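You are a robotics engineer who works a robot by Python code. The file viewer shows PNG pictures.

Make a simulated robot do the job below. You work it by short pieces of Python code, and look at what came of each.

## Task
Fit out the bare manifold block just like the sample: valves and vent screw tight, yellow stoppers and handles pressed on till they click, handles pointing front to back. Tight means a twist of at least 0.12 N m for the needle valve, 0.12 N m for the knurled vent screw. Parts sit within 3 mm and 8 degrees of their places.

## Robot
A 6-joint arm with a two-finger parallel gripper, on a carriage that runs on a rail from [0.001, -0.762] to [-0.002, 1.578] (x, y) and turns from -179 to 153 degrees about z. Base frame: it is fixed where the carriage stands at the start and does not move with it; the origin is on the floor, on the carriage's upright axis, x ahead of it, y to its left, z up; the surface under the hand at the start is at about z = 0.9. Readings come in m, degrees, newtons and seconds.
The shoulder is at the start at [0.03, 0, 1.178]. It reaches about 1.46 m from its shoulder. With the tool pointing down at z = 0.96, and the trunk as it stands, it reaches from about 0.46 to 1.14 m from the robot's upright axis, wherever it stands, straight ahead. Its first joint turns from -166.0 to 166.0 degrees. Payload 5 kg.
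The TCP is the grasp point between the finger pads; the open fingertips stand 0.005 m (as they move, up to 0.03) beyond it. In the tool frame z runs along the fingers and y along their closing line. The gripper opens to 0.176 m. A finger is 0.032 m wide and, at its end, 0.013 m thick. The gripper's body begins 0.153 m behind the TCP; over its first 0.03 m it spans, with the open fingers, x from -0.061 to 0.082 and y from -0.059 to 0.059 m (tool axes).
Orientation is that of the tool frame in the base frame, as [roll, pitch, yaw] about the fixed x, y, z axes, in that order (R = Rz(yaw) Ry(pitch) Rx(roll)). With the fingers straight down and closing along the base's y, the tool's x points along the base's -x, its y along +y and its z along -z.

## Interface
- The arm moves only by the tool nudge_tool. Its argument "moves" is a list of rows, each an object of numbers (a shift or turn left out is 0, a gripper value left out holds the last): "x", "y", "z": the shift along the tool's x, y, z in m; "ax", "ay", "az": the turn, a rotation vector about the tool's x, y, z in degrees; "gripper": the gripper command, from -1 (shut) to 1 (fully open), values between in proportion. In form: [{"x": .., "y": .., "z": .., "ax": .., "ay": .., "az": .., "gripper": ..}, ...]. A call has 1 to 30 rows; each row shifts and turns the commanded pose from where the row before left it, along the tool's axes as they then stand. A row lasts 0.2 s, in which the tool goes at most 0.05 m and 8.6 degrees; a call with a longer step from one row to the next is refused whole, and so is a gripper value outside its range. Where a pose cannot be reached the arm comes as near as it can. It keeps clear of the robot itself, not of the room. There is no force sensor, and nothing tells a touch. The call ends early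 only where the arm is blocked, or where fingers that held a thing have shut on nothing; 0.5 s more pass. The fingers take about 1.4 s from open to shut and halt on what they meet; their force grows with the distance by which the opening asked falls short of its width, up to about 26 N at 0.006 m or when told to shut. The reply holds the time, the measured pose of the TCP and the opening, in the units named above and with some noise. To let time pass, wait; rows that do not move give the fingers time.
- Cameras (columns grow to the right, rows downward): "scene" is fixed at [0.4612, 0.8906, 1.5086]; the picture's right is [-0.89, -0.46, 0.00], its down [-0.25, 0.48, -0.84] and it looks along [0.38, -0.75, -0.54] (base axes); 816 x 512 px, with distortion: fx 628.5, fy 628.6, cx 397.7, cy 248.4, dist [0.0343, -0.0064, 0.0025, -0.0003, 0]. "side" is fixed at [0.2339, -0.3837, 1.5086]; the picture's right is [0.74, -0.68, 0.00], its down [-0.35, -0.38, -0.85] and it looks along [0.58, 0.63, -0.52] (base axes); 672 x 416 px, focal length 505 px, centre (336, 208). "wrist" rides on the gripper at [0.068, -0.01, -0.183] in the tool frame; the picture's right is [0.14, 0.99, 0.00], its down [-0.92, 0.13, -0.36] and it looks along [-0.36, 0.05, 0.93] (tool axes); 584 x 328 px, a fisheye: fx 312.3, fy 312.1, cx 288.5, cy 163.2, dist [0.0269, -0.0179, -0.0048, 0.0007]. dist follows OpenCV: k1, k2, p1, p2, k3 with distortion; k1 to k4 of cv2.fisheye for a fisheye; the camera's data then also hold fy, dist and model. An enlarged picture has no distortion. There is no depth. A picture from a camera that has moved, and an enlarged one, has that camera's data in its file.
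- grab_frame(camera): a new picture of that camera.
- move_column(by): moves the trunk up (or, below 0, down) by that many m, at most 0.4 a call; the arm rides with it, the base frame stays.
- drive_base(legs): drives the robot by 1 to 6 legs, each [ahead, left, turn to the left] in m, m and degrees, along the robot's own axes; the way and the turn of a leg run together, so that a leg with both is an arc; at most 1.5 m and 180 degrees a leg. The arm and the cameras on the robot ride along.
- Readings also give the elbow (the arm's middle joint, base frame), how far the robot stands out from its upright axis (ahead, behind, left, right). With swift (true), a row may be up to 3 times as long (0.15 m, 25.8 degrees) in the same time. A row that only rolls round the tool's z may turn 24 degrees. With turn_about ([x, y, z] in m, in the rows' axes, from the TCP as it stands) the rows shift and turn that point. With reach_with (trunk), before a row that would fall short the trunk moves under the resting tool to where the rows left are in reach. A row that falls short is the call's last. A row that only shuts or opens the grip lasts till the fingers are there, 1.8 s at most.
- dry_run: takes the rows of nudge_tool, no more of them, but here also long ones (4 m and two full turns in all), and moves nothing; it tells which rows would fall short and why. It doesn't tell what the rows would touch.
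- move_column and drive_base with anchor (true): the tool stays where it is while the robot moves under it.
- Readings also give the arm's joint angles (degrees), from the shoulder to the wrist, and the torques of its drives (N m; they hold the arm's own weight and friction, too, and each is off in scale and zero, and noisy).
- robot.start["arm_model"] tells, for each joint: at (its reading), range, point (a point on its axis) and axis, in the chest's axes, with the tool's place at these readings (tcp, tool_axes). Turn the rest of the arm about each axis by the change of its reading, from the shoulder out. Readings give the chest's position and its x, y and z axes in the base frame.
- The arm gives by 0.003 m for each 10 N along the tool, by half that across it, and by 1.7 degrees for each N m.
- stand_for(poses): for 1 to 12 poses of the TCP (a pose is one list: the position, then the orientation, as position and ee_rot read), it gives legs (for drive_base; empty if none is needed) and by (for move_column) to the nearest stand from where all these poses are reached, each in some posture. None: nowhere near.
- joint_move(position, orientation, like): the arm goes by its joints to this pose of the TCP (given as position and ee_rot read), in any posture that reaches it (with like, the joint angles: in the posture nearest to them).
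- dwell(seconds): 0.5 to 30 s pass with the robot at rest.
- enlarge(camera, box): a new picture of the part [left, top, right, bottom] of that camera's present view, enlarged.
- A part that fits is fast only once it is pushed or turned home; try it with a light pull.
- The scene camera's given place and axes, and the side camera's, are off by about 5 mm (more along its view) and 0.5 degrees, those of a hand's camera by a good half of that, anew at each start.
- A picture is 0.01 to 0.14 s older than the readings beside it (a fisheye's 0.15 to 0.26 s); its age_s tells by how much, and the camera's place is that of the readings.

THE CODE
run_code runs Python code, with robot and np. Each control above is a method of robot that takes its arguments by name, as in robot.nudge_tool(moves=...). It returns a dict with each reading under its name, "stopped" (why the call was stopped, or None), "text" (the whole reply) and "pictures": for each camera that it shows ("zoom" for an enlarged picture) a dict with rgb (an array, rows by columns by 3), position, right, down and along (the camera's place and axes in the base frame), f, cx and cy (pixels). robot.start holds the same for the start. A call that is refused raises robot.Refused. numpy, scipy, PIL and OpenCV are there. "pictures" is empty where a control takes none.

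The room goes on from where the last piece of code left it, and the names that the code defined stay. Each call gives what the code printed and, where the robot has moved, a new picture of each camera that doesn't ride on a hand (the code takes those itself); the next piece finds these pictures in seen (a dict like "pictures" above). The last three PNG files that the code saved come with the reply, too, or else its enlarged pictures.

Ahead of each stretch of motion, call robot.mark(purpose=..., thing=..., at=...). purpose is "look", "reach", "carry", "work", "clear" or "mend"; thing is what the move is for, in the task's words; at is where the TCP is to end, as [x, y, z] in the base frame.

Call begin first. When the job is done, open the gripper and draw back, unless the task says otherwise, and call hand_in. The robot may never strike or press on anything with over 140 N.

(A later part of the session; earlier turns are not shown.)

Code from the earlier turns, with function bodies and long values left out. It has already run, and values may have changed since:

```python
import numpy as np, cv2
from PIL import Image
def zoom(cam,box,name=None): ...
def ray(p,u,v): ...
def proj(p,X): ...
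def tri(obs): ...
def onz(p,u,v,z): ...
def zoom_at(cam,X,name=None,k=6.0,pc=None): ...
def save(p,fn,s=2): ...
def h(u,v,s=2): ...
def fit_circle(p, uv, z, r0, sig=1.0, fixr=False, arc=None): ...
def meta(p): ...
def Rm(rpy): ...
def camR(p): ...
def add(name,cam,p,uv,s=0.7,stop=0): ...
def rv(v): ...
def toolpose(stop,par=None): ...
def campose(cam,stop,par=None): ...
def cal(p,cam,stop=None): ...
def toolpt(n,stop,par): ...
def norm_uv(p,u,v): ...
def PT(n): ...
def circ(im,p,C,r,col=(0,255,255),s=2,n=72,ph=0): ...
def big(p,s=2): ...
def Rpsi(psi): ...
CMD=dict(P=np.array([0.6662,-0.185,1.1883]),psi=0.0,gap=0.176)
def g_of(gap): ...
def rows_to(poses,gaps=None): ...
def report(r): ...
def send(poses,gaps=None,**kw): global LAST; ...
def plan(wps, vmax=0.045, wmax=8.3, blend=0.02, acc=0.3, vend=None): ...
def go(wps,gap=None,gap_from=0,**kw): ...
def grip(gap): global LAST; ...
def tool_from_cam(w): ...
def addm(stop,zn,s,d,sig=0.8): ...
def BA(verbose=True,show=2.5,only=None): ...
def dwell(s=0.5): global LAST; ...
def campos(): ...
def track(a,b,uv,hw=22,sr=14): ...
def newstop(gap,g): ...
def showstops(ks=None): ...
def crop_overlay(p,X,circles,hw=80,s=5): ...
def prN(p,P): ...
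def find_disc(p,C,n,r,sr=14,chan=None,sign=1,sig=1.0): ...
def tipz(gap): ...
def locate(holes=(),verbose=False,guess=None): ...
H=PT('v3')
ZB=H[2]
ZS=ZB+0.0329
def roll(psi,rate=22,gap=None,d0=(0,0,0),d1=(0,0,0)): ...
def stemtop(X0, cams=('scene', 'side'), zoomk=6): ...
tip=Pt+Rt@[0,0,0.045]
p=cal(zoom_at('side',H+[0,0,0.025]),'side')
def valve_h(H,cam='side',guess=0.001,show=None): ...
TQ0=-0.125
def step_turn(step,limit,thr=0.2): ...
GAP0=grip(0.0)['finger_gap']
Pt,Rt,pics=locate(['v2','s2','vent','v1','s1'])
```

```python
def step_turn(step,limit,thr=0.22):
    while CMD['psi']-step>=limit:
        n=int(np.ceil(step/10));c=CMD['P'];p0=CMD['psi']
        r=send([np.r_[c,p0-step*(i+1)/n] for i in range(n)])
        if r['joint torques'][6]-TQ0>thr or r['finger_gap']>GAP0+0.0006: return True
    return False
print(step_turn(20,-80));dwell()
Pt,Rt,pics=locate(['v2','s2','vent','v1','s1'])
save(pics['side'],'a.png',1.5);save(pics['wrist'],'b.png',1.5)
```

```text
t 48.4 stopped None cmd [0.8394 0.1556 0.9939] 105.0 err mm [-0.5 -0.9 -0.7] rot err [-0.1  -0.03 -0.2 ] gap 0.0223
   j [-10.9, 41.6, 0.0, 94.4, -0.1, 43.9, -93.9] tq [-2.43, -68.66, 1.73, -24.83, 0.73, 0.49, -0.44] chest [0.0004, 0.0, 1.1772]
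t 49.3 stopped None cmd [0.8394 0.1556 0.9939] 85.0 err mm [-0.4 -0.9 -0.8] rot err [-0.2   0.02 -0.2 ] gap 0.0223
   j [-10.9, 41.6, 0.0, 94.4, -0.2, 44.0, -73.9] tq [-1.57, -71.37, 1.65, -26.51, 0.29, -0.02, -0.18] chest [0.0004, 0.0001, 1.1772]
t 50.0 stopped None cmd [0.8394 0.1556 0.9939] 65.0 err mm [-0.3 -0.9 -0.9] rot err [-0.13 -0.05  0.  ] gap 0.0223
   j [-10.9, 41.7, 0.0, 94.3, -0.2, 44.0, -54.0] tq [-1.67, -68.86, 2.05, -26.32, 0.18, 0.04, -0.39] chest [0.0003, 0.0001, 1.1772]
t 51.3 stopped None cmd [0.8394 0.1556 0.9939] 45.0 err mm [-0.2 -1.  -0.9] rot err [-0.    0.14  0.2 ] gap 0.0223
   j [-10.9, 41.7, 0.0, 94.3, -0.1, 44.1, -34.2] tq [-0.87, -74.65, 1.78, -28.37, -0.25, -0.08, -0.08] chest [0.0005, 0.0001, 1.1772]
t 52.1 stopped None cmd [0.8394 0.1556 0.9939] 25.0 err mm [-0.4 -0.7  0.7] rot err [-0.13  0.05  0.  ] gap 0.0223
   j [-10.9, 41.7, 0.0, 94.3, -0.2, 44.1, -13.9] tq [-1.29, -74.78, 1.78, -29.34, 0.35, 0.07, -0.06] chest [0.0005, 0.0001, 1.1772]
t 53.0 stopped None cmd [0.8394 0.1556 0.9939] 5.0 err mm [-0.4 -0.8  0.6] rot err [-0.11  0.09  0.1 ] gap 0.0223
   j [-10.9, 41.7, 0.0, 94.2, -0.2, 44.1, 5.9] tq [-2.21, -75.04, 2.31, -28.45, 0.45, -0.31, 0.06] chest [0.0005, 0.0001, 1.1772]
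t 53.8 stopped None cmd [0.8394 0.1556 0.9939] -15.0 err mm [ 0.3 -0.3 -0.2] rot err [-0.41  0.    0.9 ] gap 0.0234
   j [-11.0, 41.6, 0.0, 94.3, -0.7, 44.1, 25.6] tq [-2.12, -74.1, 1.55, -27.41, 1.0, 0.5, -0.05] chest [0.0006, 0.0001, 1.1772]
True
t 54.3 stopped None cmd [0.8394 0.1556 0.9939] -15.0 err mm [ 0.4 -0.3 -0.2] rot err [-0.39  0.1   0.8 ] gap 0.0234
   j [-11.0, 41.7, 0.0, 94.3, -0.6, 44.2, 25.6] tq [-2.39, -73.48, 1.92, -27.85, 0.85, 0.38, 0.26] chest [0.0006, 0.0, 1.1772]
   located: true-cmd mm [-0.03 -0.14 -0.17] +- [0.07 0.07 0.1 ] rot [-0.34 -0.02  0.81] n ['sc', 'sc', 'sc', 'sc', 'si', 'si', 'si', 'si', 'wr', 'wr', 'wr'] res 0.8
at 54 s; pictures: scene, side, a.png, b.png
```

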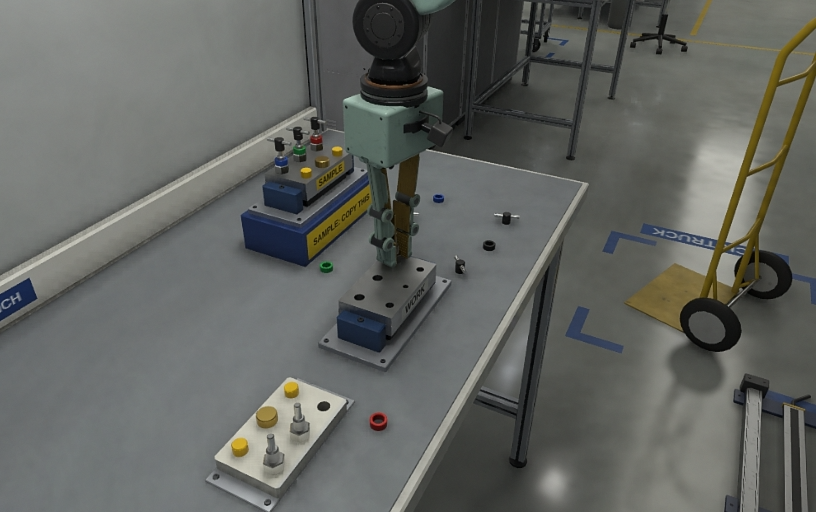

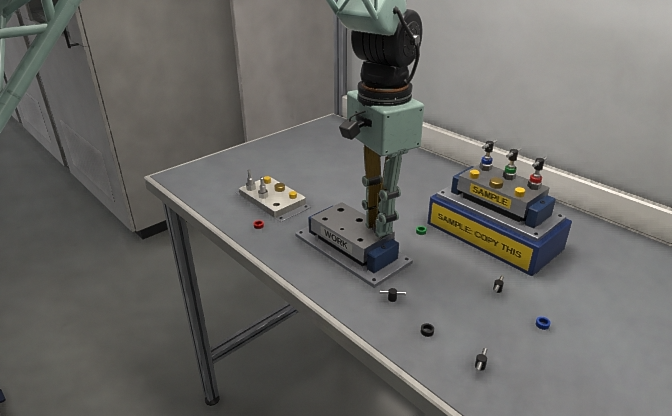

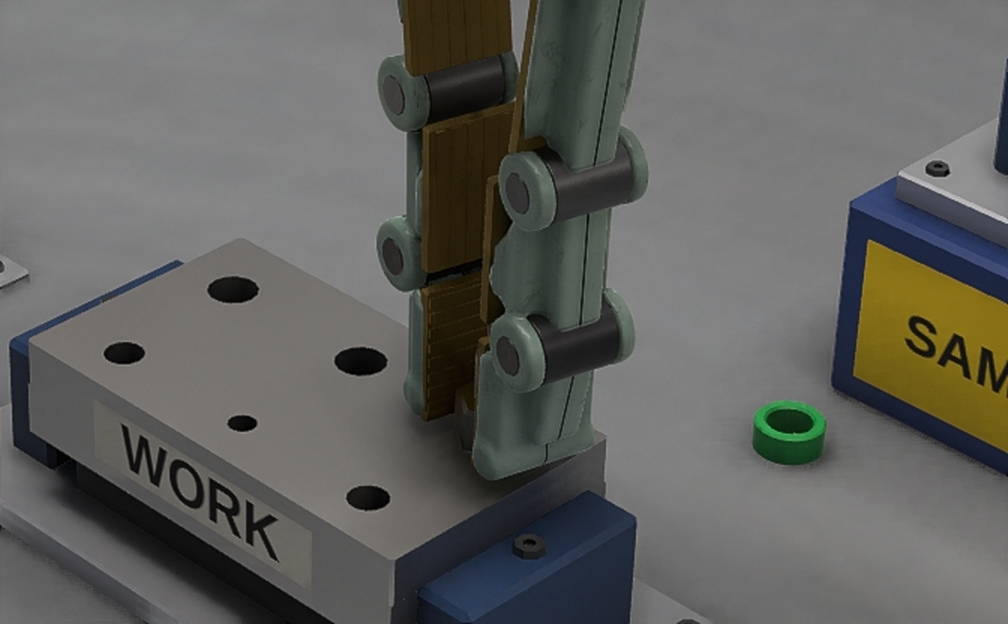

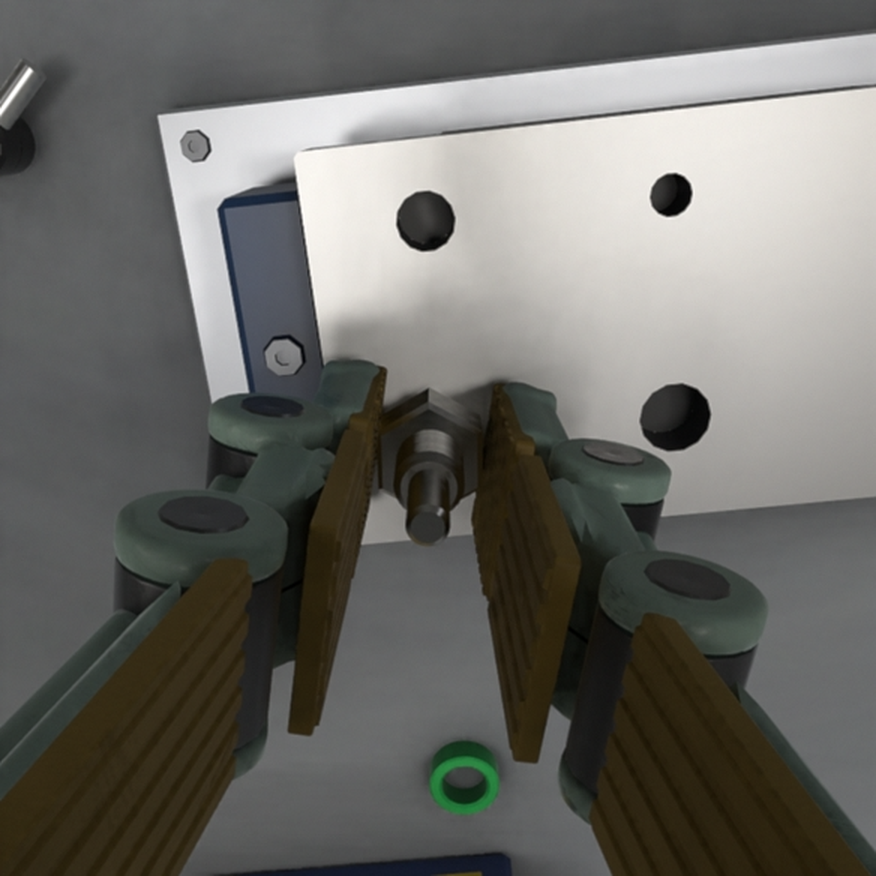

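```python
def fl(v): return [float(x) for x in v]
T=PT('tv2');G=np.array([T[0],T[1],T[2]-0.0171]);c=CMD['P'].copy()
robot.mark(purpose='clear',thing='needle valve',at=fl([c[0],c[1],1.055]))
grip(0.036)
robot.mark(purpose='reach',thing='needle valve',at=fl(G))
go([[c[0],c[1],1.04,-10,0.03],[c[0],c[1],1.075,0],[G[0],G[1],1.05,120],[G[0],G[1],0.995,120,0.03],[G[0]-0.0003,G[1]-0.0002,G[2]-0.0004,120,0.015]],blend=0.03);dwell()
Pt,Rt,pics=locate()
print('valve - tool',(T-Pt)*1000)
valve_h(H,guess=0.0,show='a.png');save(pics['wrist'],'b.png',1.5)
```

```text
t 55.9 stopped None cmd [0.8394 0.1556 0.9939] -15.0 err mm [-0.9  0.1 -0.3] rot err [-0.03 -0.1   0.1 ] gap 0.0356
   j [-10.9, 41.6, 0.0, 94.6, -0.1, 43.7, 25.9] tq [-0.98, -68.94, 1.78, -26.25, -0.07, 0.01, -0.14] chest [0.0004, 0.0001, 1.1772]
rows 23
t 60.8 stopped None cmd [0.7948 0.4786 0.951 ] 120.0 err mm [ 0.9 -1.1  0.8] rot err [-0.19  0.12  0.1 ] gap 0.0356
   j [-32.0, 49.6, 0.0, 82.4, 0.1, 48.2, -88.2] tq [-1.12, -77.98, 1.86, -26.94, -0.07, -0.11, -0.14] chest [0.0004, 0.0001, 1.1772]
t 61.3 stopped None cmd [0.7948 0.4786 0.951 ] 120.0 err mm [ 0.6 -1.   1.3] rot err [-0.19  0.12  0.1 ] gap 0.0356
   j [-32.0, 49.5, 0.0, 82.5, 0.1, 48.1, -88.2] tq [-0.36, -77.52, 2.19, -26.82, -0.05, -0.03, -0.09] chest [0.0003, 0.0001, 1.1772]
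   located: true-cmd mm [ 0.28 -0.91  0.6 ] +- [0.12 0.13 0.12] rot [-0.11  0.14  0.07] n ['sc', 'sc', 'sc', 'sc', 'si', 'si', 'si', 'si'] res 0.7
valve - tool [ 0.0228  1.1132 16.8978]
   stem top above seated height mm -0.05 side err px 0.14
at 61 s; pictures: scene, side, a.png, b.png
```

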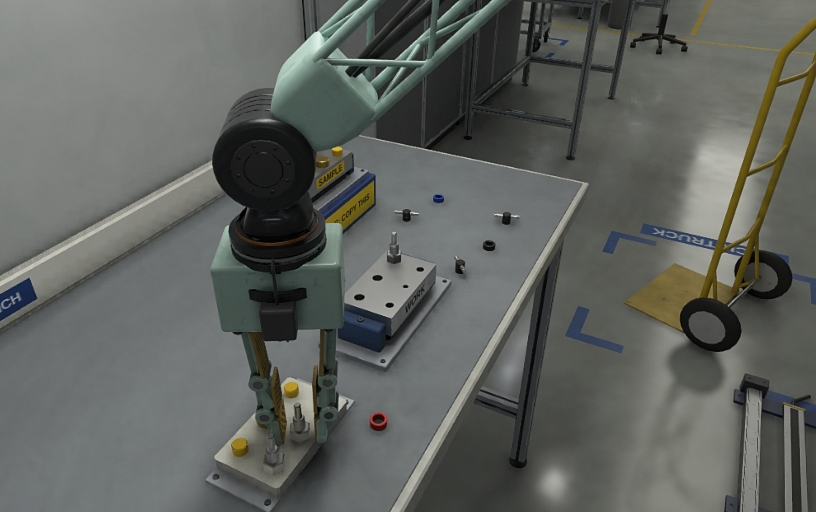

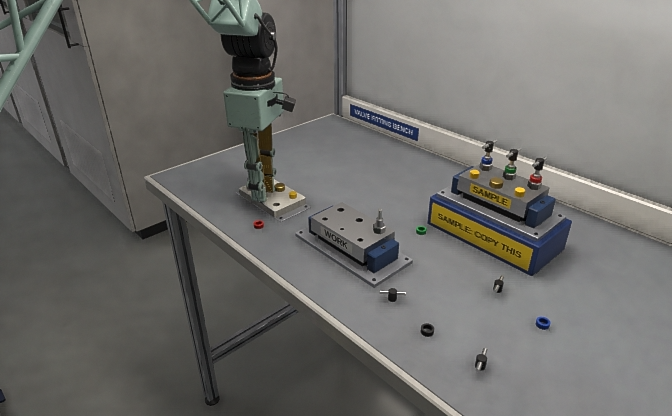

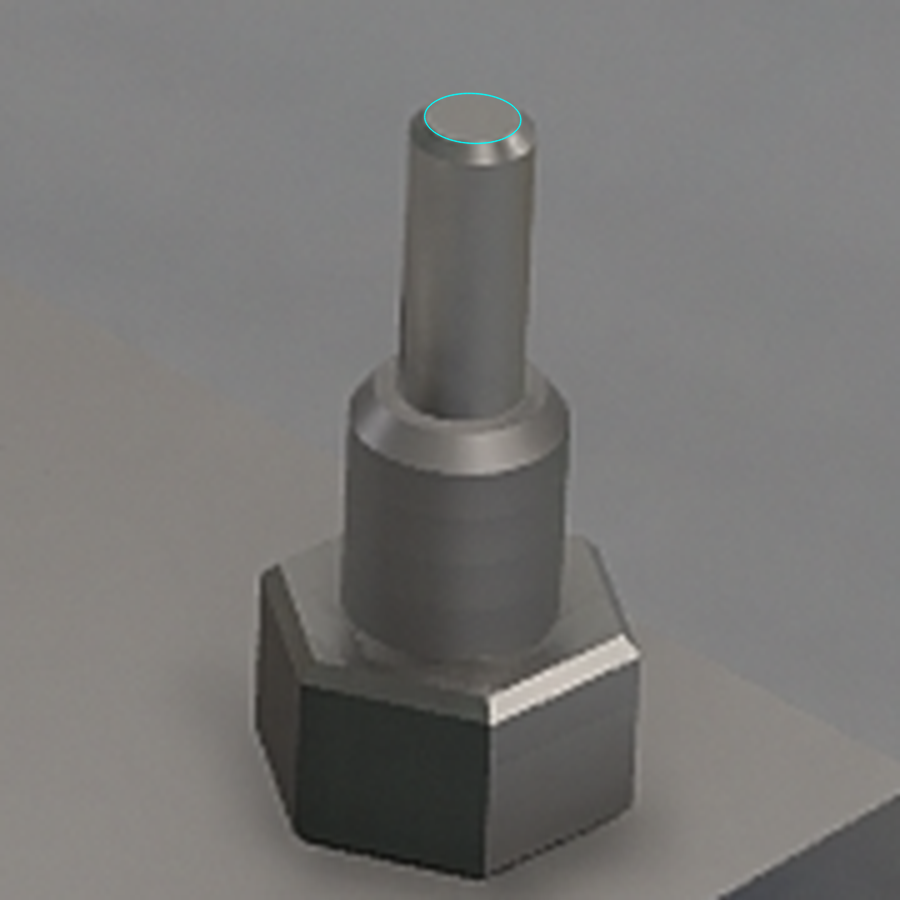

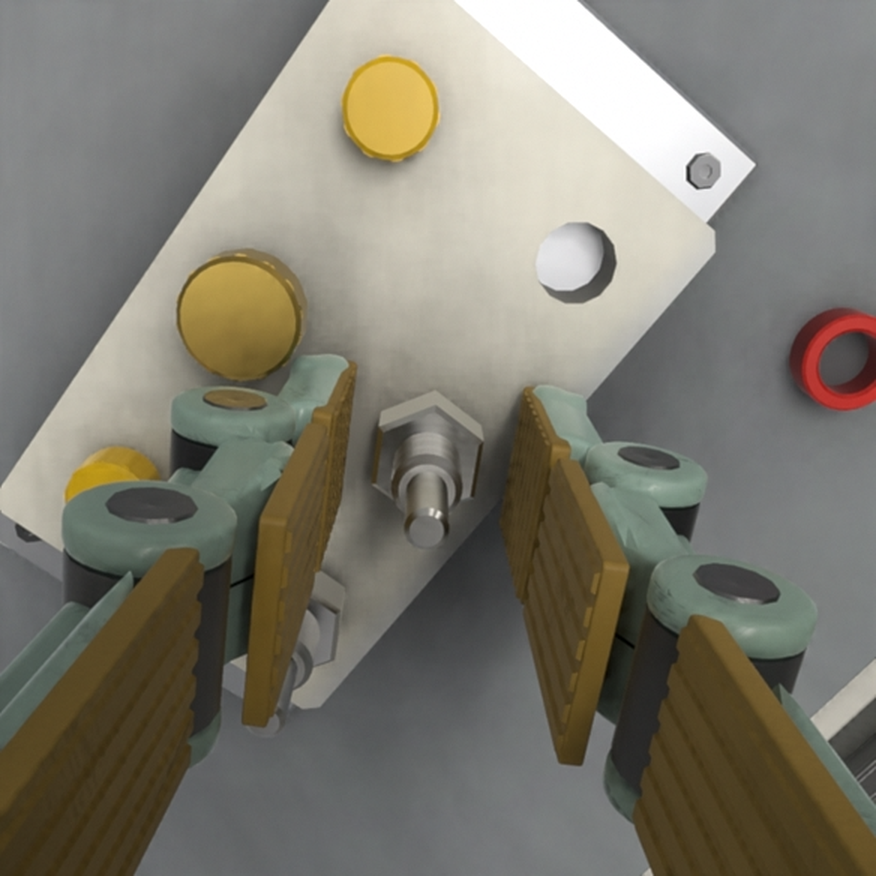

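```python
def inhand(pw,Pt,Rt,zt,r_,sig=0.8,show=None):
    X=Pt+Rt@[0,0,zt];C,rr,px=fit_circle(pw,proj(pw,X),X[2],r_,sig=sig,fixr=True);o=Rt.T@(C-Pt)
    print('   in hand mm',(o*1000).round(2))
    if show: Image.fromarray(crop_overlay(pw,C,[(C,r_)],70,6)).save(show)
    return o
send([np.r_[CMD['P']+[0,0.001,0],120]],[0.028]);grip(0.0)
H=PT('v2');c=CMD['P'].copy()
robot.mark(purpose='carry',thing='needle valve',at=fl([H[0],H[1],ZS+0.0045]))
go([[c[0],c[1],c[2]+0.025,120,0.02],[c[0],c[1],1.04,125],[H[0],H[1],1.035,180],[H[0]-0.0002,H[1]+0.0005,ZB+0.047,180,0.01]],blend=0.035);dwell()
Pt,Rt,pics=locate(['v1','s1','s2','vent'])
o=inhand(pics['wrist'],Pt,Rt,-0.0169,0.003,show='b.png')
tip=Pt+Rt@[o[0],o[1],0.045];print('tip-hole',(tip-H)*1000)
save(pics['side'],'a.png',1.5)
```

```text
t 62.0 stopped None cmd [0.7948 0.4796 0.951 ] 120.0 err mm [ 1.7 -1.3  2.6] rot err [-0.19  0.12  0.1 ] gap 0.0277
   j [-32.0, 49.5, 0.0, 82.5, 0.1, 48.2, -88.1] tq [-0.59, -76.44, 1.74, -27.06, -0.01, -0.05, -0.16] chest [0.0003, 0.0001, 1.1772]
t 62.6 stopped None cmd [0.7948 0.4796 0.951 ] 120.0 err mm [ 0.8  0.1 -0.3] rot err [-0.19  0.12  0.1 ] gap 0.022
   j [-32.0, 49.6, 0.0, 82.3, 0.1, 48.3, -88.1] tq [-1.19, -76.83, 2.41, -26.49, -0.09, -0.13, -0.16] chest [0.0003, 0.0001, 1.1772]
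rows 13
t 65.7 stopped None cmd [0.8394 0.2097 1.0075] 180.0 err mm [-0.3 -0.5  2.4] rot err [0.  0.  0.1] gap 0.022
   j [-14.5, 41.6, 0.0, 92.1, 0.1, 46.3, -165.6] tq [-0.43, -68.72, 1.62, -25.89, -0.02, -0.09, -0.14] chest [0.0001, 0.0001, 1.1772]
t 66.2 stopped None cmd [0.8394 0.2097 1.0075] 180.0 err mm [-0.3 -0.5  2.2] rot err [ 0.1  0.1 -0. ] gap 0.022
   j [-14.5, 41.6, 0.0, 92.1, 0.1, 46.3, -165.7] tq [-0.68, -70.37, 1.96, -27.06, -0.02, -0.02, -0.08] chest [0.0003, 0.0001, 1.1772]
   located: true-cmd mm [-0.15 -0.08  0.92] +- [0.07 0.08 0.1 ] rot [0.08 0.1  0.04] n ['sc', 'sc', 'sc', 'sc', 'si', 'si', 'si', 'si', 'wr', 'wr'] res 0.9
   in hand mm [ -0.15  -0.76 -16.9 ]
tip-hole [-0.5783  1.2515  2.9328]
at 66 s; pictures: scene, side, b.png, a.png
```

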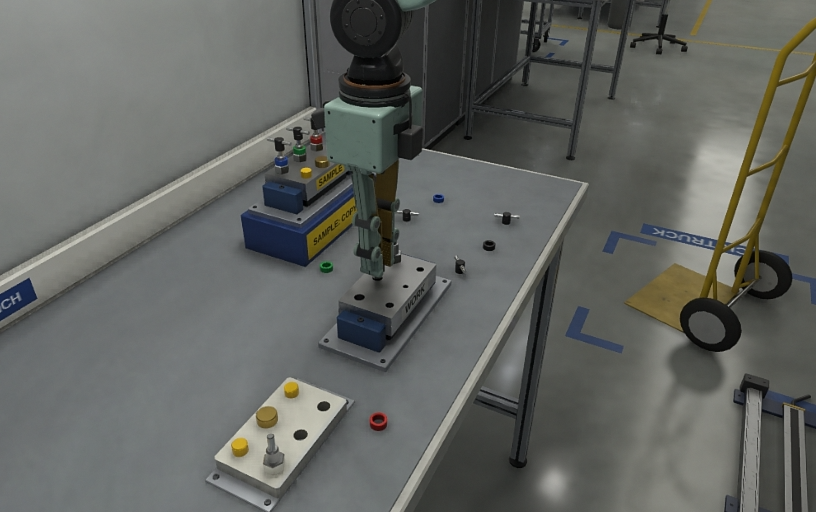

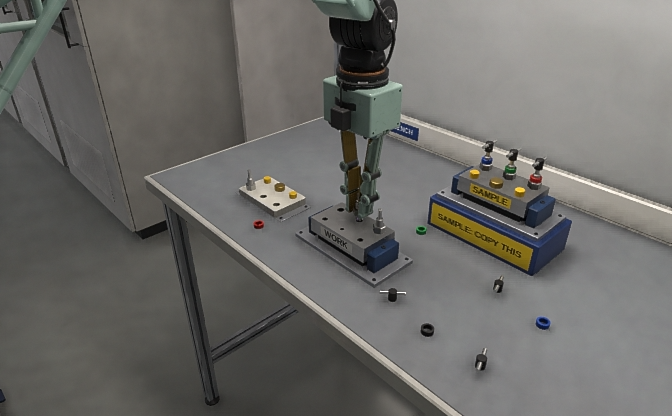

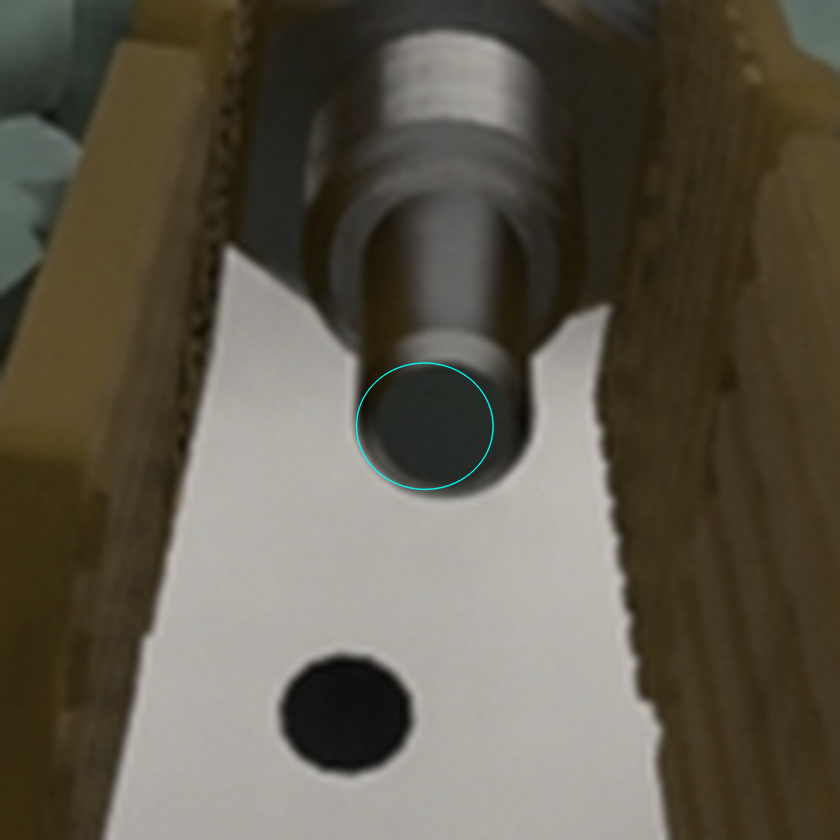

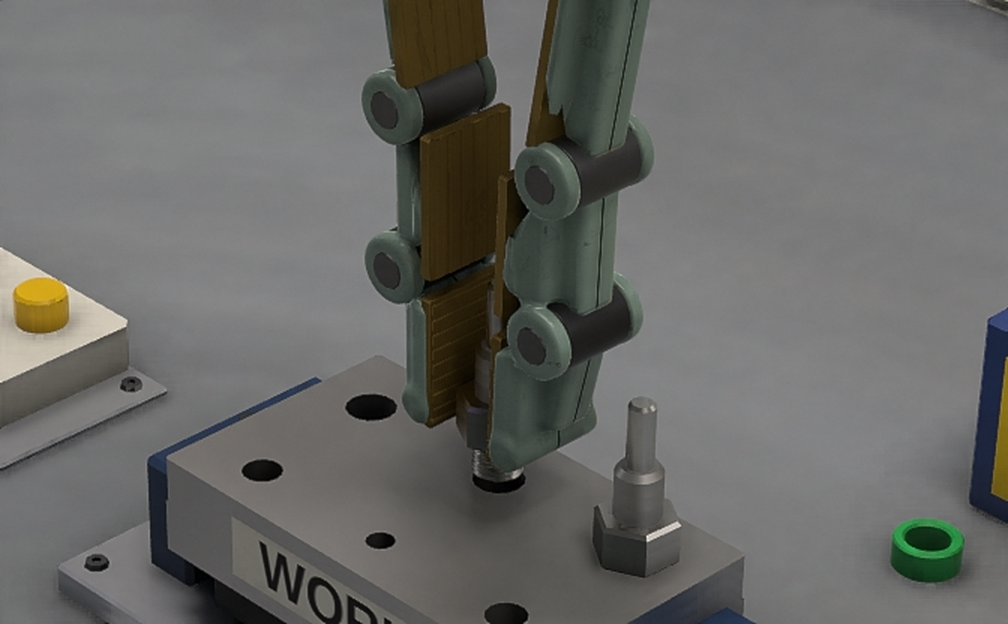

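```python
o=inhand(pics['wrist'],Pt,Rt,-0.0159,0.004)
tip=Pt+Rt@[o[0],0,0.045];e=tip-H;print('tip-hole',e*1000)
c=CMD['P']-[e[0],e[1],0]
go([[c[0],c[1],c[2]-0.0015,180,0.002],[c[0],c[1],ZS+0.0025,180,0.004]],blend=0.001);dwell()
Pt,Rt,pics=locate(['v1','s1','s2','vent'])
tip=Pt+Rt@[0,0,0.045];print('tip-hole',(tip-H)*1000,'above seat',(Pt[2]-ZS)*1000)
save(pics['side'],'a.png',1.5)
```

```text
in hand mm [  0.15   0.08 -15.9 ]
tip-hole [-0.2748  0.4876  2.9311]
rows 4
t 67.1 stopped None cmd [0.8397 0.2092 0.9959] 180.0 err mm [0.7 0.5 2.9] rot err [ 0. -0.  0.] gap 0.022
   j [-14.5, 42.2, 0.0, 92.4, 0.0, 45.5, -165.6] tq [-0.99, -67.4, 1.91, -25.08, -0.04, -0.02, -0.13] chest [0.0003, 0.0, 1.1773]
t 67.6 stopped None cmd [0.8397 0.2092 0.9959] 180.0 err mm [0.7 0.5 2.9] rot err [ 0. -0.  0.] gap 0.022
   j [-14.5, 42.2, 0.0, 92.4, 0.0, 45.5, -165.5] tq [-1.53, -67.72, 1.92, -24.53, 0.34, -0.16, -0.15] chest [0.0002, 0.0, 1.1773]
   located: true-cmd mm [-0.34 -0.06  2.33] +- [0.08 0.08 0.11] rot [-0.04  0.03  0.04] n ['sc', 'sc', 'sc', 'si', 'si', 'si', 'si', 'wr', 'wr'] res 1.2
tip-hole [-0.2886 -0.079  -7.2565] above seat 4.830804102045838
at 68 s; pictures: scene, side, a.png
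```

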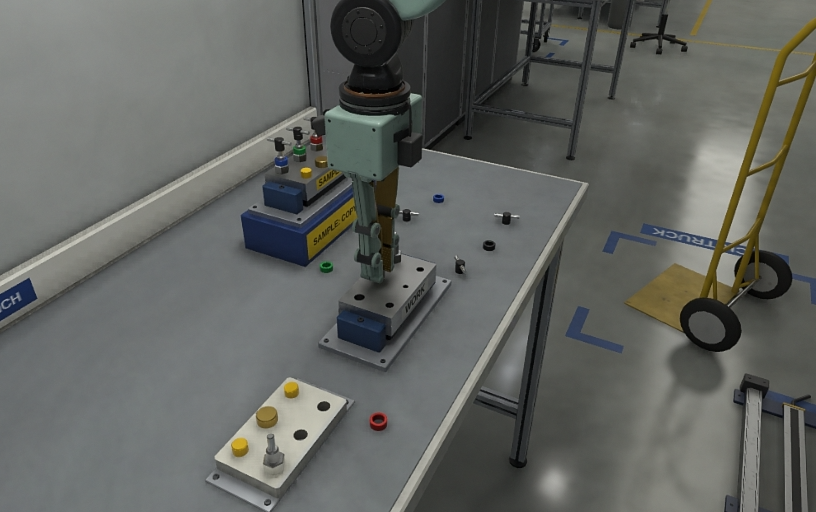

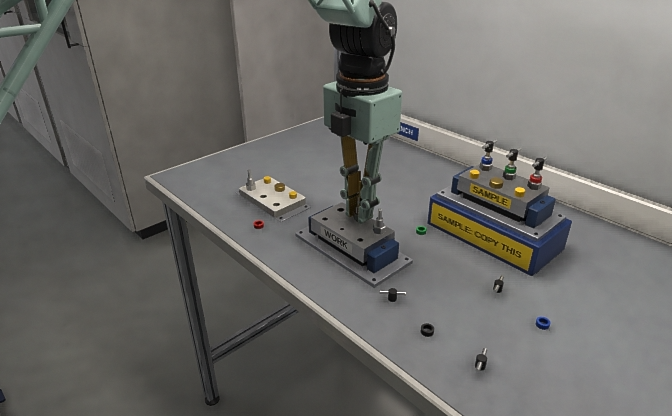

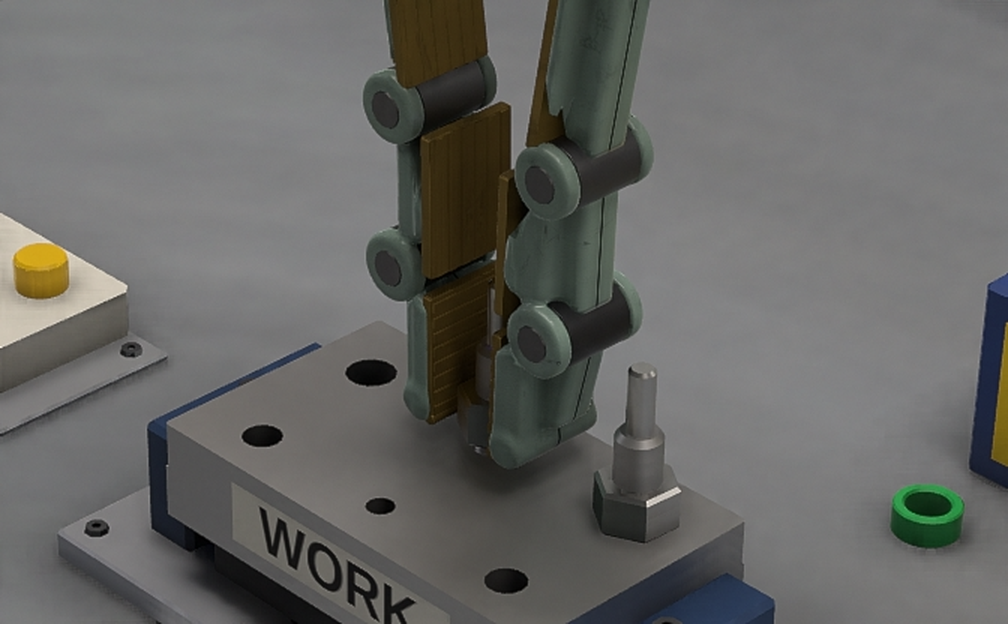

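```python
def screw_valve(H,pe):
    global GAP0
    robot.mark(purpose='work',thing='needle valve',at=fl([H[0],H[1],ZS]))
    done=CMD['psi']-pe
    roll(pe,d1=(0,0,-0.0002));z=valve_h(H,guess=0.0031)
    assert 0.0026<z<0.0036
    for i in range(2):
        grip(0.030);roll(pe+300,d0=(0,0,ZS+z-CMD['P'][2]));g=grip(0.0)['finger_gap'];assert g<0.0228
        roll(pe,d0=(0,0,-0.0007),d1=(0,0,-0.0005));done+=300
        z=valve_h(H,guess=z-0.00125)
    grip(0.030);roll(pe+300,d0=(0,0,ZS+z-CMD['P'][2]));GAP0=grip(0.0)['finger_gap']
    left=1090-done;print('left',left,'by height',z/0.0015*360)
    c=CMD['P'].copy();p0=CMD['psi'];steps=[]
    rest=left-6-(12+8+5+3);n=int(np.ceil(rest/20));steps=[6]+[rest/n]*n+[12,8,5,3]
    send([np.r_[c-[0,0,0.0005],p0-a] for a in np.cumsum(steps)]);dwell()
screw_valve(H,-150)
Pt,Rt,pics=locate(['v1','s1','s2','vent'])
save(pics['side'],'a.png',1.5);save(pics['wrist'],'b.png',1.5)
```

```text
t 72.1 stopped None cmd [0.8397 0.2092 0.9957] -150.0 err mm [-0.2 -0.2  1.4] rot err [-0. -0.  0.] gap 0.022
   j [-14.5, 42.3, 0.0, 92.4, 0.0, 45.4, 164.4] tq [-1.03, -68.06, 1.76, -28.28, 0.07, -0.83, -0.38] chest [0.0, 0.0, 1.1773]
   stem top above seated height mm 3.05 side err px 0.06
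t 72.6 stopped None cmd [0.8397 0.2092 0.9957] -150.0 err mm [-0.1  0.   0.2] rot err [-0.05  0.09 -0.1 ] gap 0.0301
   j [-14.5, 42.5, 0.0, 92.2, 0.0, 45.5, 164.6] tq [-0.77, -70.76, 1.96, -26.46, -0.11, -0.02, -0.12] chest [0.0004, 0.0002, 1.1772]
t 76.6 stopped None cmd [0.8397 0.2092 0.9965] 150.0 err mm [ 0.5  1.2 -0.2] rot err [-0.05 -0.09  0.5 ] gap 0.0301
   j [-14.5, 42.4, 0.0, 92.3, 0.0, 45.3, -135.9] tq [-1.25, -70.06, 1.74, -26.14, -0.13, -0.1, 0.01] chest [0.0004, 0.0001, 1.1772]
t 77.2 stopped None cmd [0.8397 0.2092 0.9965] 150.0 err mm [-0.5 -0.9 -0.5] rot err [-0.04  0.14  0.  ] gap 0.0219
   j [-14.5, 42.4, 0.0, 92.3, 0.0, 45.4, -135.5] tq [-1.43, -70.84, 1.62, -28.68, 0.19, -0.65, -0.08] chest [0.0003, 0.0, 1.1772]
t 81.3 stopped None cmd [0.8397 0.2092 0.9953] -150.0 err mm [-0.5 -0.7  0.2] rot err [0.04 0.14 0.1 ] gap 0.0219
   j [-14.5, 42.4, 0.0, 92.5, 0.0, 45.1, 164.3] tq [-0.24, -72.39, 1.7, -27.52, -0.27, -0.18, 0.01] chest [0.0004, 0.0001, 1.1772]
   stem top above seated height mm 1.8 side err px 0.12
t 82.0 stopped None cmd [0.8397 0.2092 0.9953] -150.0 err mm [1.  0.5 0.9] rot err [0.09 0.05 0.  ] gap 0.0303
   j [-14.5, 42.3, 0.0, 92.5, 0.0, 45.2, 164.5] tq [-0.91, -70.01, 1.76, -26.26, -0.08, 0.06, -0.1] chest [0.0004, 0.0001, 1.1773]
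t 86.0 stopped None cmd [0.8397 0.2092 0.9952] 150.0 err mm [ 0.7  0.6 -0.4] rot err [-0.04  0.14  0.3 ] gap 0.0303
   j [-14.4, 42.5, 0.0, 92.2, 0.1, 45.5, -135.8] tq [-0.94, -70.34, 1.84, -26.53, -0.17, 0.04, -0.09] chest [0.0003, 0.0001, 1.1772]
t 86.8 stopped None cmd [0.8397 0.2092 0.9952] 150.0 err mm [ 0.5  0.4 -0.7] rot err [0.05 0.09 0.3 ] gap 0.022
   j [-14.4, 42.4, 0.0, 92.3, 0.2, 45.3, -135.9] tq [-1.43, -69.81, 2.03, -27.49, -0.04, -0.21, -0.16] chest [0.0002, 0.0, 1.1772]
t 91.2 stopped None cmd [0.8397 0.2092 0.994 ] -150.0 err mm [-0.3 -0.2 -0.7] rot err [0.07 0.27 0.1 ] gap 0.022
   j [-14.5, 42.5, 0.0, 92.4, 0.1, 45.3, 164.3] tq [-0.65, -72.94, 1.87, -27.87, 0.02, -0.06, -0.18] chest [0.0003, 0.0001, 1.1772]
   stem top above seated height mm 0.55 side err px 0.11
t 92.5 stopped None cmd [0.8397 0.2092 0.994 ] -150.0 err mm [ 0.  -0.2 -0.6] rot err [0.02 0.36 0.1 ] gap 0.03
   j [-14.5, 42.5, 0.0, 92.3, 0.1, 45.4, 164.3] tq [-0.57, -70.01, 2.03, -26.29, -0.12, 0.07, -0.13] chest [0.0004, 0.0001, 1.1772]
t 96.7 stopped None cmd [0.8397 0.2092 0.994 ] 150.0 err mm [0.3 1.2 2. ] rot err [ 0.09 -0.05  0.3 ] gap 0.03
   j [-14.5, 42.4, 0.0, 92.6, 0.0, 45.0, -135.8] tq [-0.85, -69.35, 1.96, -25.69, 0.02, -0.13, -0.15] chest [0.0002, 0.0001, 1.1772]
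t 97.5 stopped None cmd [0.8397 0.2092 0.994 ] 150.0 err mm [0.4 1.3 1.8] rot err [ 0.09 -0.05  0.3 ] gap 0.022
   j [-14.5, 42.4, 0.0, 92.6, 0.0, 45.0, -135.7] tq [-0.73, -70.44, 1.72, -26.25, -0.01, -0.03, -0.06] chest [0.0003, 0.0001, 1.1772]
left 160.0 by height 132.00000000000003
t 100.2 stopped None cmd [0.8397 0.2092 0.9935] -10.0 err mm [-1.4  0.6 -0.4] rot err [-0.1   0.02  0.7 ] gap 0.0235
   j [-14.5, 42.5, 0.0, 92.5, -0.1, 45.2, 23.9] tq [-0.21, -70.31, 1.67, -25.73, 0.29, -0.08, 0.32] chest [0.0003, 0.0001, 1.1772]
t 100.7 stopped None cmd [0.8397 0.2092 0.9935] -10.0 err mm [-1.4  0.6 -0.4] rot err [-0.1   0.02  0.7 ] gap 0.0235
   j [-14.5, 42.5, 0.0, 92.5, -0.1, 45.2, 23.9] tq [-0.42, -70.27, 1.75, -25.57, 0.14, 0.03, 0.31] chest [0.0003, 0.0001, 1.1772]
   located: true-cmd mm [-0.11  0.05  0.56] +- [0.06 0.07 0.1 ] rot [-0.08 -0.08  0.69] n ['sc', 'sc', 'sc', 'sc', 'si', 'si', 'si', 'si', 'wr', 'wr', 'wr', 'wr'] res 1.0
at 101 s; pictures: scene, side, a.png, b.png
```

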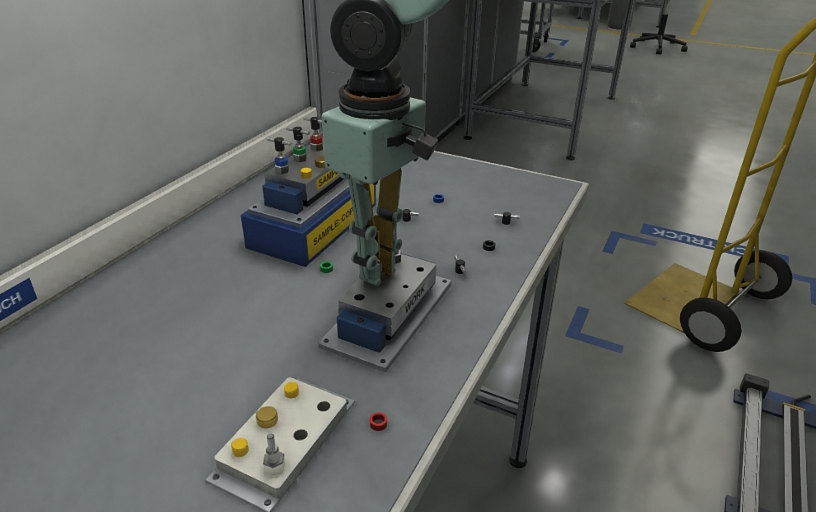

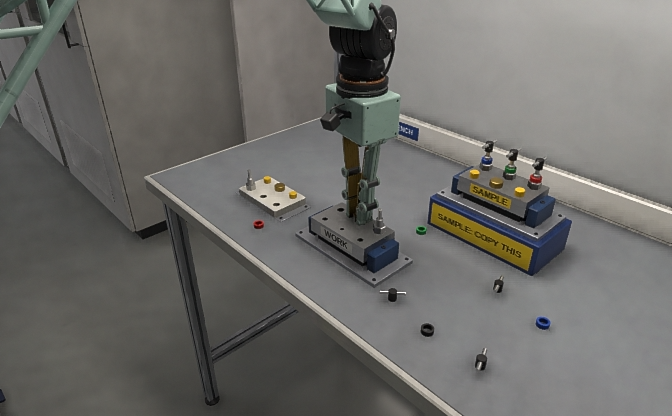

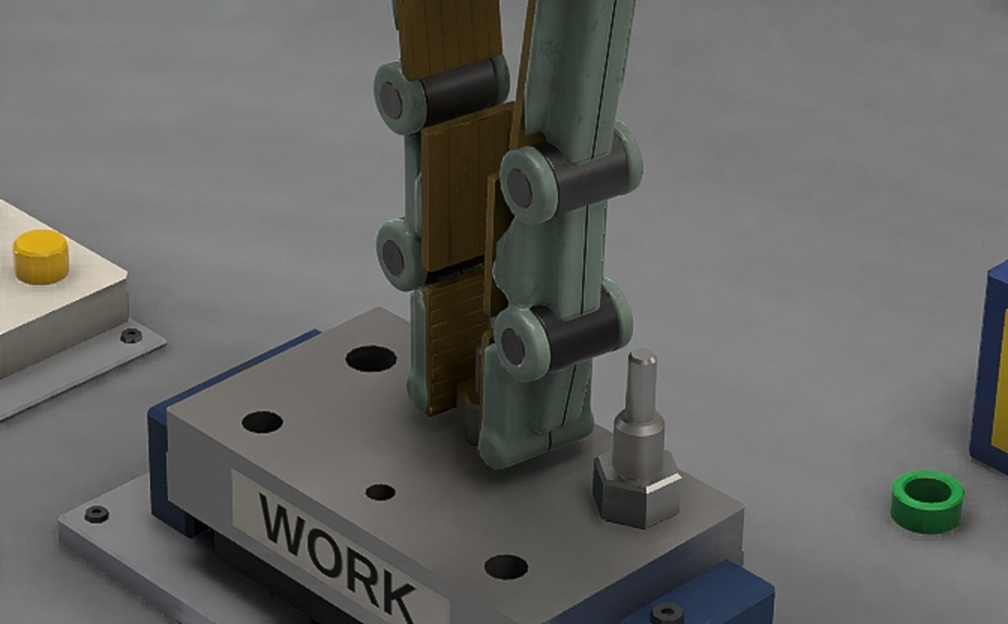

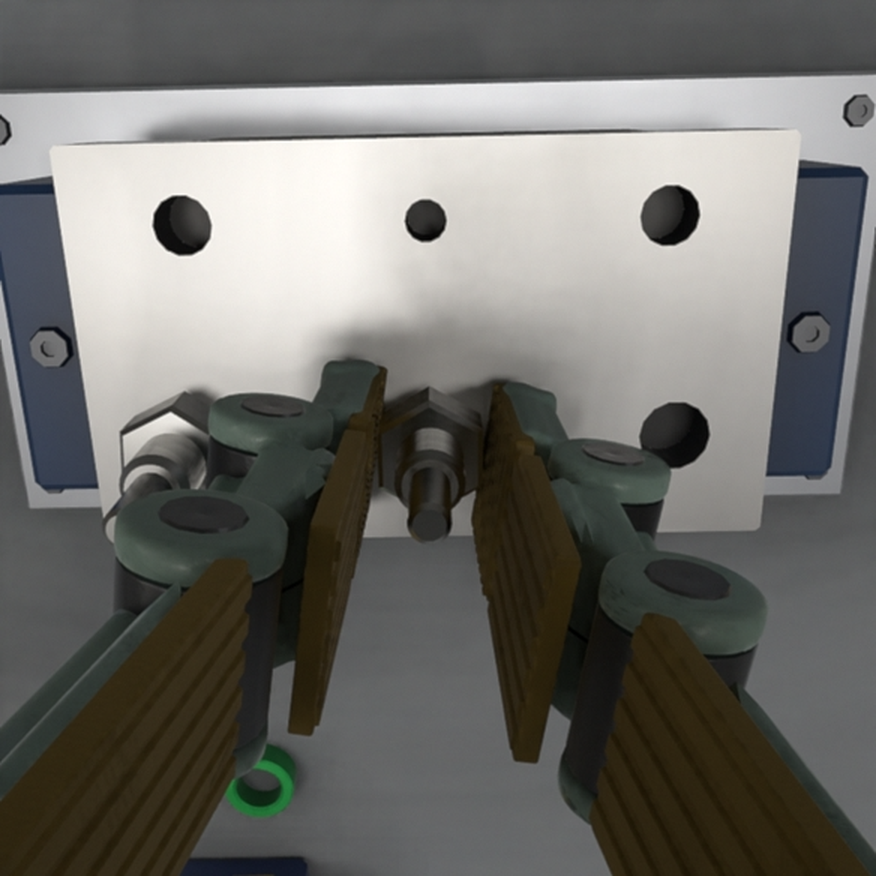

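```python
T=PT('tv1');G=np.array([T[0],T[1],T[2]-0.0171]);c=CMD['P'].copy()
robot.mark(purpose='clear',thing='needle valve',at=fl([c[0],c[1],1.055]))
grip(0.031)
robot.mark(purpose='reach',thing='needle valve',at=fl(G))
go([[c[0],c[1],1.04,-5,0.025],[c[0],c[1],1.075,5],[G[0],G[1],1.05,120],[G[0],G[1]+0.0003,0.995,120,0.03],[G[0]-0.0003,G[1]+0.0003,G[2]-0.0005,120,0.015]],blend=0.03,gap=0.036,gap_from=6);dwell()
Pt,Rt,pics=locate()
print('valve - tool',(T-Pt)*1000)
valve_h(H,guess=0.0,show='a.png');save(pics['wrist'],'b.png',1.5)
```

```text
t 101.2 stopped None cmd [0.8397 0.2092 0.9935] -10.0 err mm [-1.4  0.5 -0.4] rot err [-0.08  0.12  0.4 ] gap 0.0306
   j [-14.5, 42.5, 0.0, 92.5, -0.1, 45.2, 24.3] tq [-0.8, -70.1, 1.43, -26.1, -0.1, -0.03, -0.15] chest [0.0003, 0.0001, 1.1772]
rows 23
t 106.3 stopped None cmd [0.7947 0.5291 0.9509] 120.0 err mm [-0.3 -0.3 -0.7] rot err [-0.14  0.04  0.1 ] gap 0.0359
   j [-34.7, 51.7, 0.0, 77.5, -0.1, 50.9, -85.2] tq [-0.27, -78.47, 2.06, -27.59, -0.11, -0.07, -0.04] chest [0.0001, 0.0, 1.1773]
t 106.8 stopped None cmd [0.7947 0.5291 0.9509] 120.0 err mm [-0.2 -0.3 -0.8] rot err [-0.14  0.04  0.1 ] gap 0.0359
   j [-34.7, 51.7, 0.0, 77.6, -0.1, 50.8, -85.2] tq [-1.23, -79.55, 1.97, -27.98, -0.04, 0.01, -0.14] chest [0.0003, 0.0001, 1.1772]
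   located: true-cmd mm [ 0.19 -0.43 -0.51] +- [0.12 0.12 0.12] rot [-0.1   0.02  0.02] n ['sc', 'sc', 'sc', 'sc', 'si', 'si', 'si', 'si'] res 0.5
valve - tool [ 0.1128  0.1274 18.1096]
   stem top above seated height mm -0.05 side err px 0.15
at 107 s; pictures: scene, side, a.png, b.png
```

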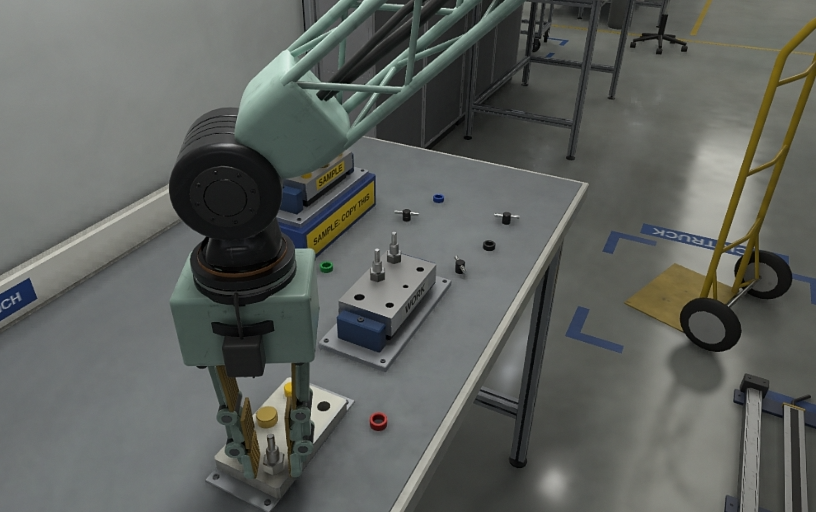

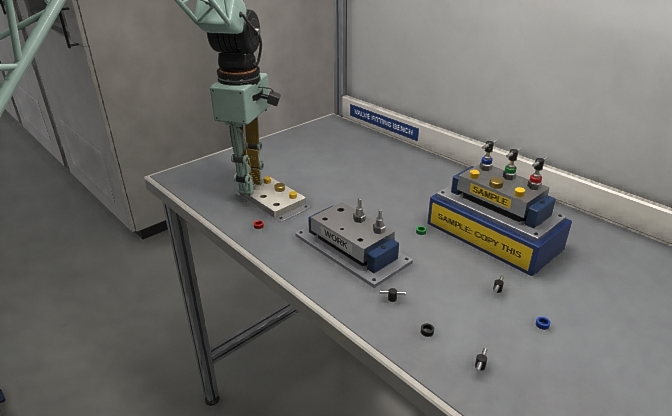

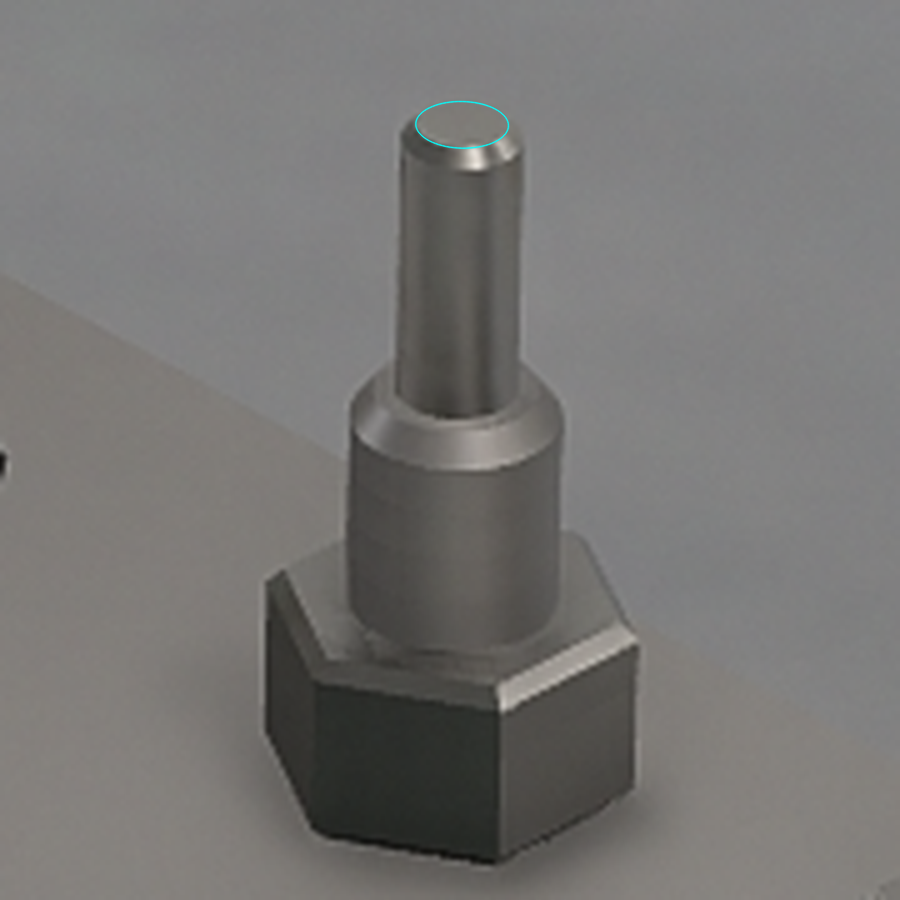

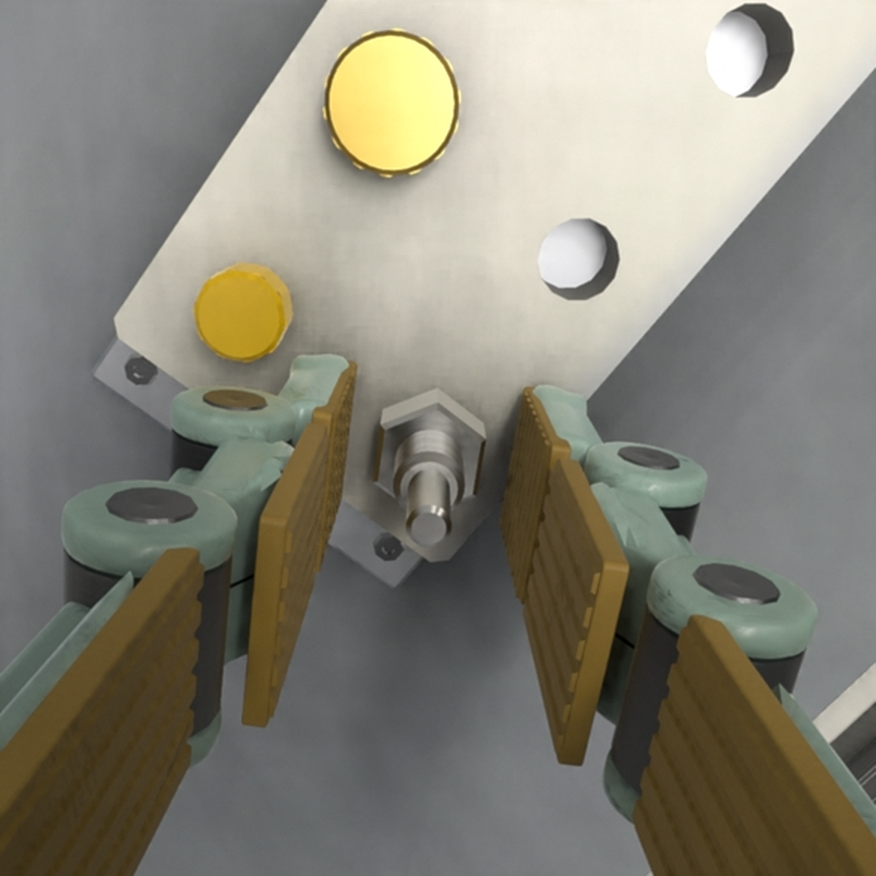

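```python
grip(0.0)
H=PT('v1');c=CMD['P'].copy()
robot.mark(purpose='carry',thing='needle valve',at=fl([H[0],H[1],ZS+0.0035]))
go([[c[0],c[1],c[2]+0.025,120,0.02],[c[0],c[1],1.04,125],[H[0],H[1],1.035,183],[H[0],H[1]+0.0003,ZB+0.046,183,0.01]],blend=0.035);dwell()
Pt,Rt,pics=locate(['s1','s2','vent'])
o=inhand(pics['wrist'],Pt,Rt,-0.017,0.004,show='b.png')
tip=Pt+Rt@[o[0],0,0.044];e=tip-H;print('tip-hole',e*1000)
assert np.abs(e[:2]).max()<0.002 and abs(o[1])<0.0005
c=CMD['P']-[e[0],e[1],0]
go([[c[0],c[1],c[2]-0.0012,183,0.002],[c[0],c[1],ZS+0.0015,183,0.004]],blend=0.001);dwell()
Pt,Rt,pics=locate(['s1','s2','vent'])
tip=Pt+Rt@[0,0,0.044];print('tip-hole',(tip-H)*1000,'above seat',(Pt[2]-ZS+0.001)*1000)
save(pics['side'],'a.png',1.5)
```

```text
t 107.5 stopped None cmd [0.7947 0.5291 0.9509] 120.0 err mm [-0.2 -0.3 -0.9] rot err [-0.14  0.04  0.1 ] gap 0.0223
   j [-34.7, 51.7, 0.0, 77.6, -0.1, 50.8, -85.2] tq [-1.12, -79.55, 1.52, -27.97, -0.09, -0.11, -0.13] chest [0.0003, 0.0001, 1.1772]
rows 14
t 110.8 stopped None cmd [0.8395 0.2634 1.0065] 183.0 err mm [-0.2  0.3  0.6] rot err [-0.  -0.   0.1] gap 0.0223
   j [-18.1, 42.8, 0.0, 89.8, 0.0, 47.3, -165.0] tq [-0.38, -70.84, 2.1, -26.54, -0.02, -0.1, -0.18] chest [0.0002, 0.0001, 1.1772]
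t 111.3 stopped None cmd [0.8395 0.2634 1.0065] 183.0 err mm [-0.2  0.3  0.7] rot err [0.1  0.01 0.1 ] gap 0.0223
   j [-18.1, 42.8, 0.0, 89.8, 0.1, 47.3, -165.1] tq [-0.94, -71.58, 1.55, -27.58, -0.05, -0.03, -0.12] chest [0.0003, 0.0001, 1.1772]
   located: true-cmd mm [-0.41  1.29 -0.19] +- [0.08 0.1  0.11] rot [ 0.07 -0.05  0.13] n ['sc', 'sc', 'sc', 'sc', 'si', 'si', 'si', 'si', 'wr', 'wr'] res 1.6
   in hand mm [  0.06  -0.04 -17.  ]
tip-hole [-0.3105  1.6445  1.8062]
rows 4
t 112.3 stopped None cmd [0.8398 0.2617 0.9949] 183.0 err mm [-0.2  0.9  2.3] rot err [0.09 0.11 0.1 ] gap 0.0223
   j [-17.9, 43.3, 0.0, 90.1, 0.1, 46.6, -165.2] tq [0.07, -67.46, 1.64, -24.78, -0.61, -0.71, -0.19] chest [0.0001, 0.0, 1.1773]
t 112.8 stopped None cmd [0.8398 0.2617 0.9949] 183.0 err mm [-0.2  0.9  2.3] rot err [0.09 0.11 0.1 ] gap 0.0223
   j [-17.9, 43.3, 0.0, 90.1, 0.1, 46.6, -165.3] tq [1.04, -67.86, 1.4, -25.57, -0.85, -0.85, -0.06] chest [0.0, 0.0002, 1.1773]
   located: true-cmd mm [-0.31  1.32  2.03] +- [0.08 0.1  0.11] rot [0.11 0.01 0.14] n ['sc', 'sc', 'sc', 'sc', 'si', 'si', 'si', 'si', 'wr', 'wr'] res 1.9
tip-hole [-0.0047  0.0628 -7.5712] above seat 4.529580785348929
at 113 s; pictures: scene, side, b.png, a.png
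```

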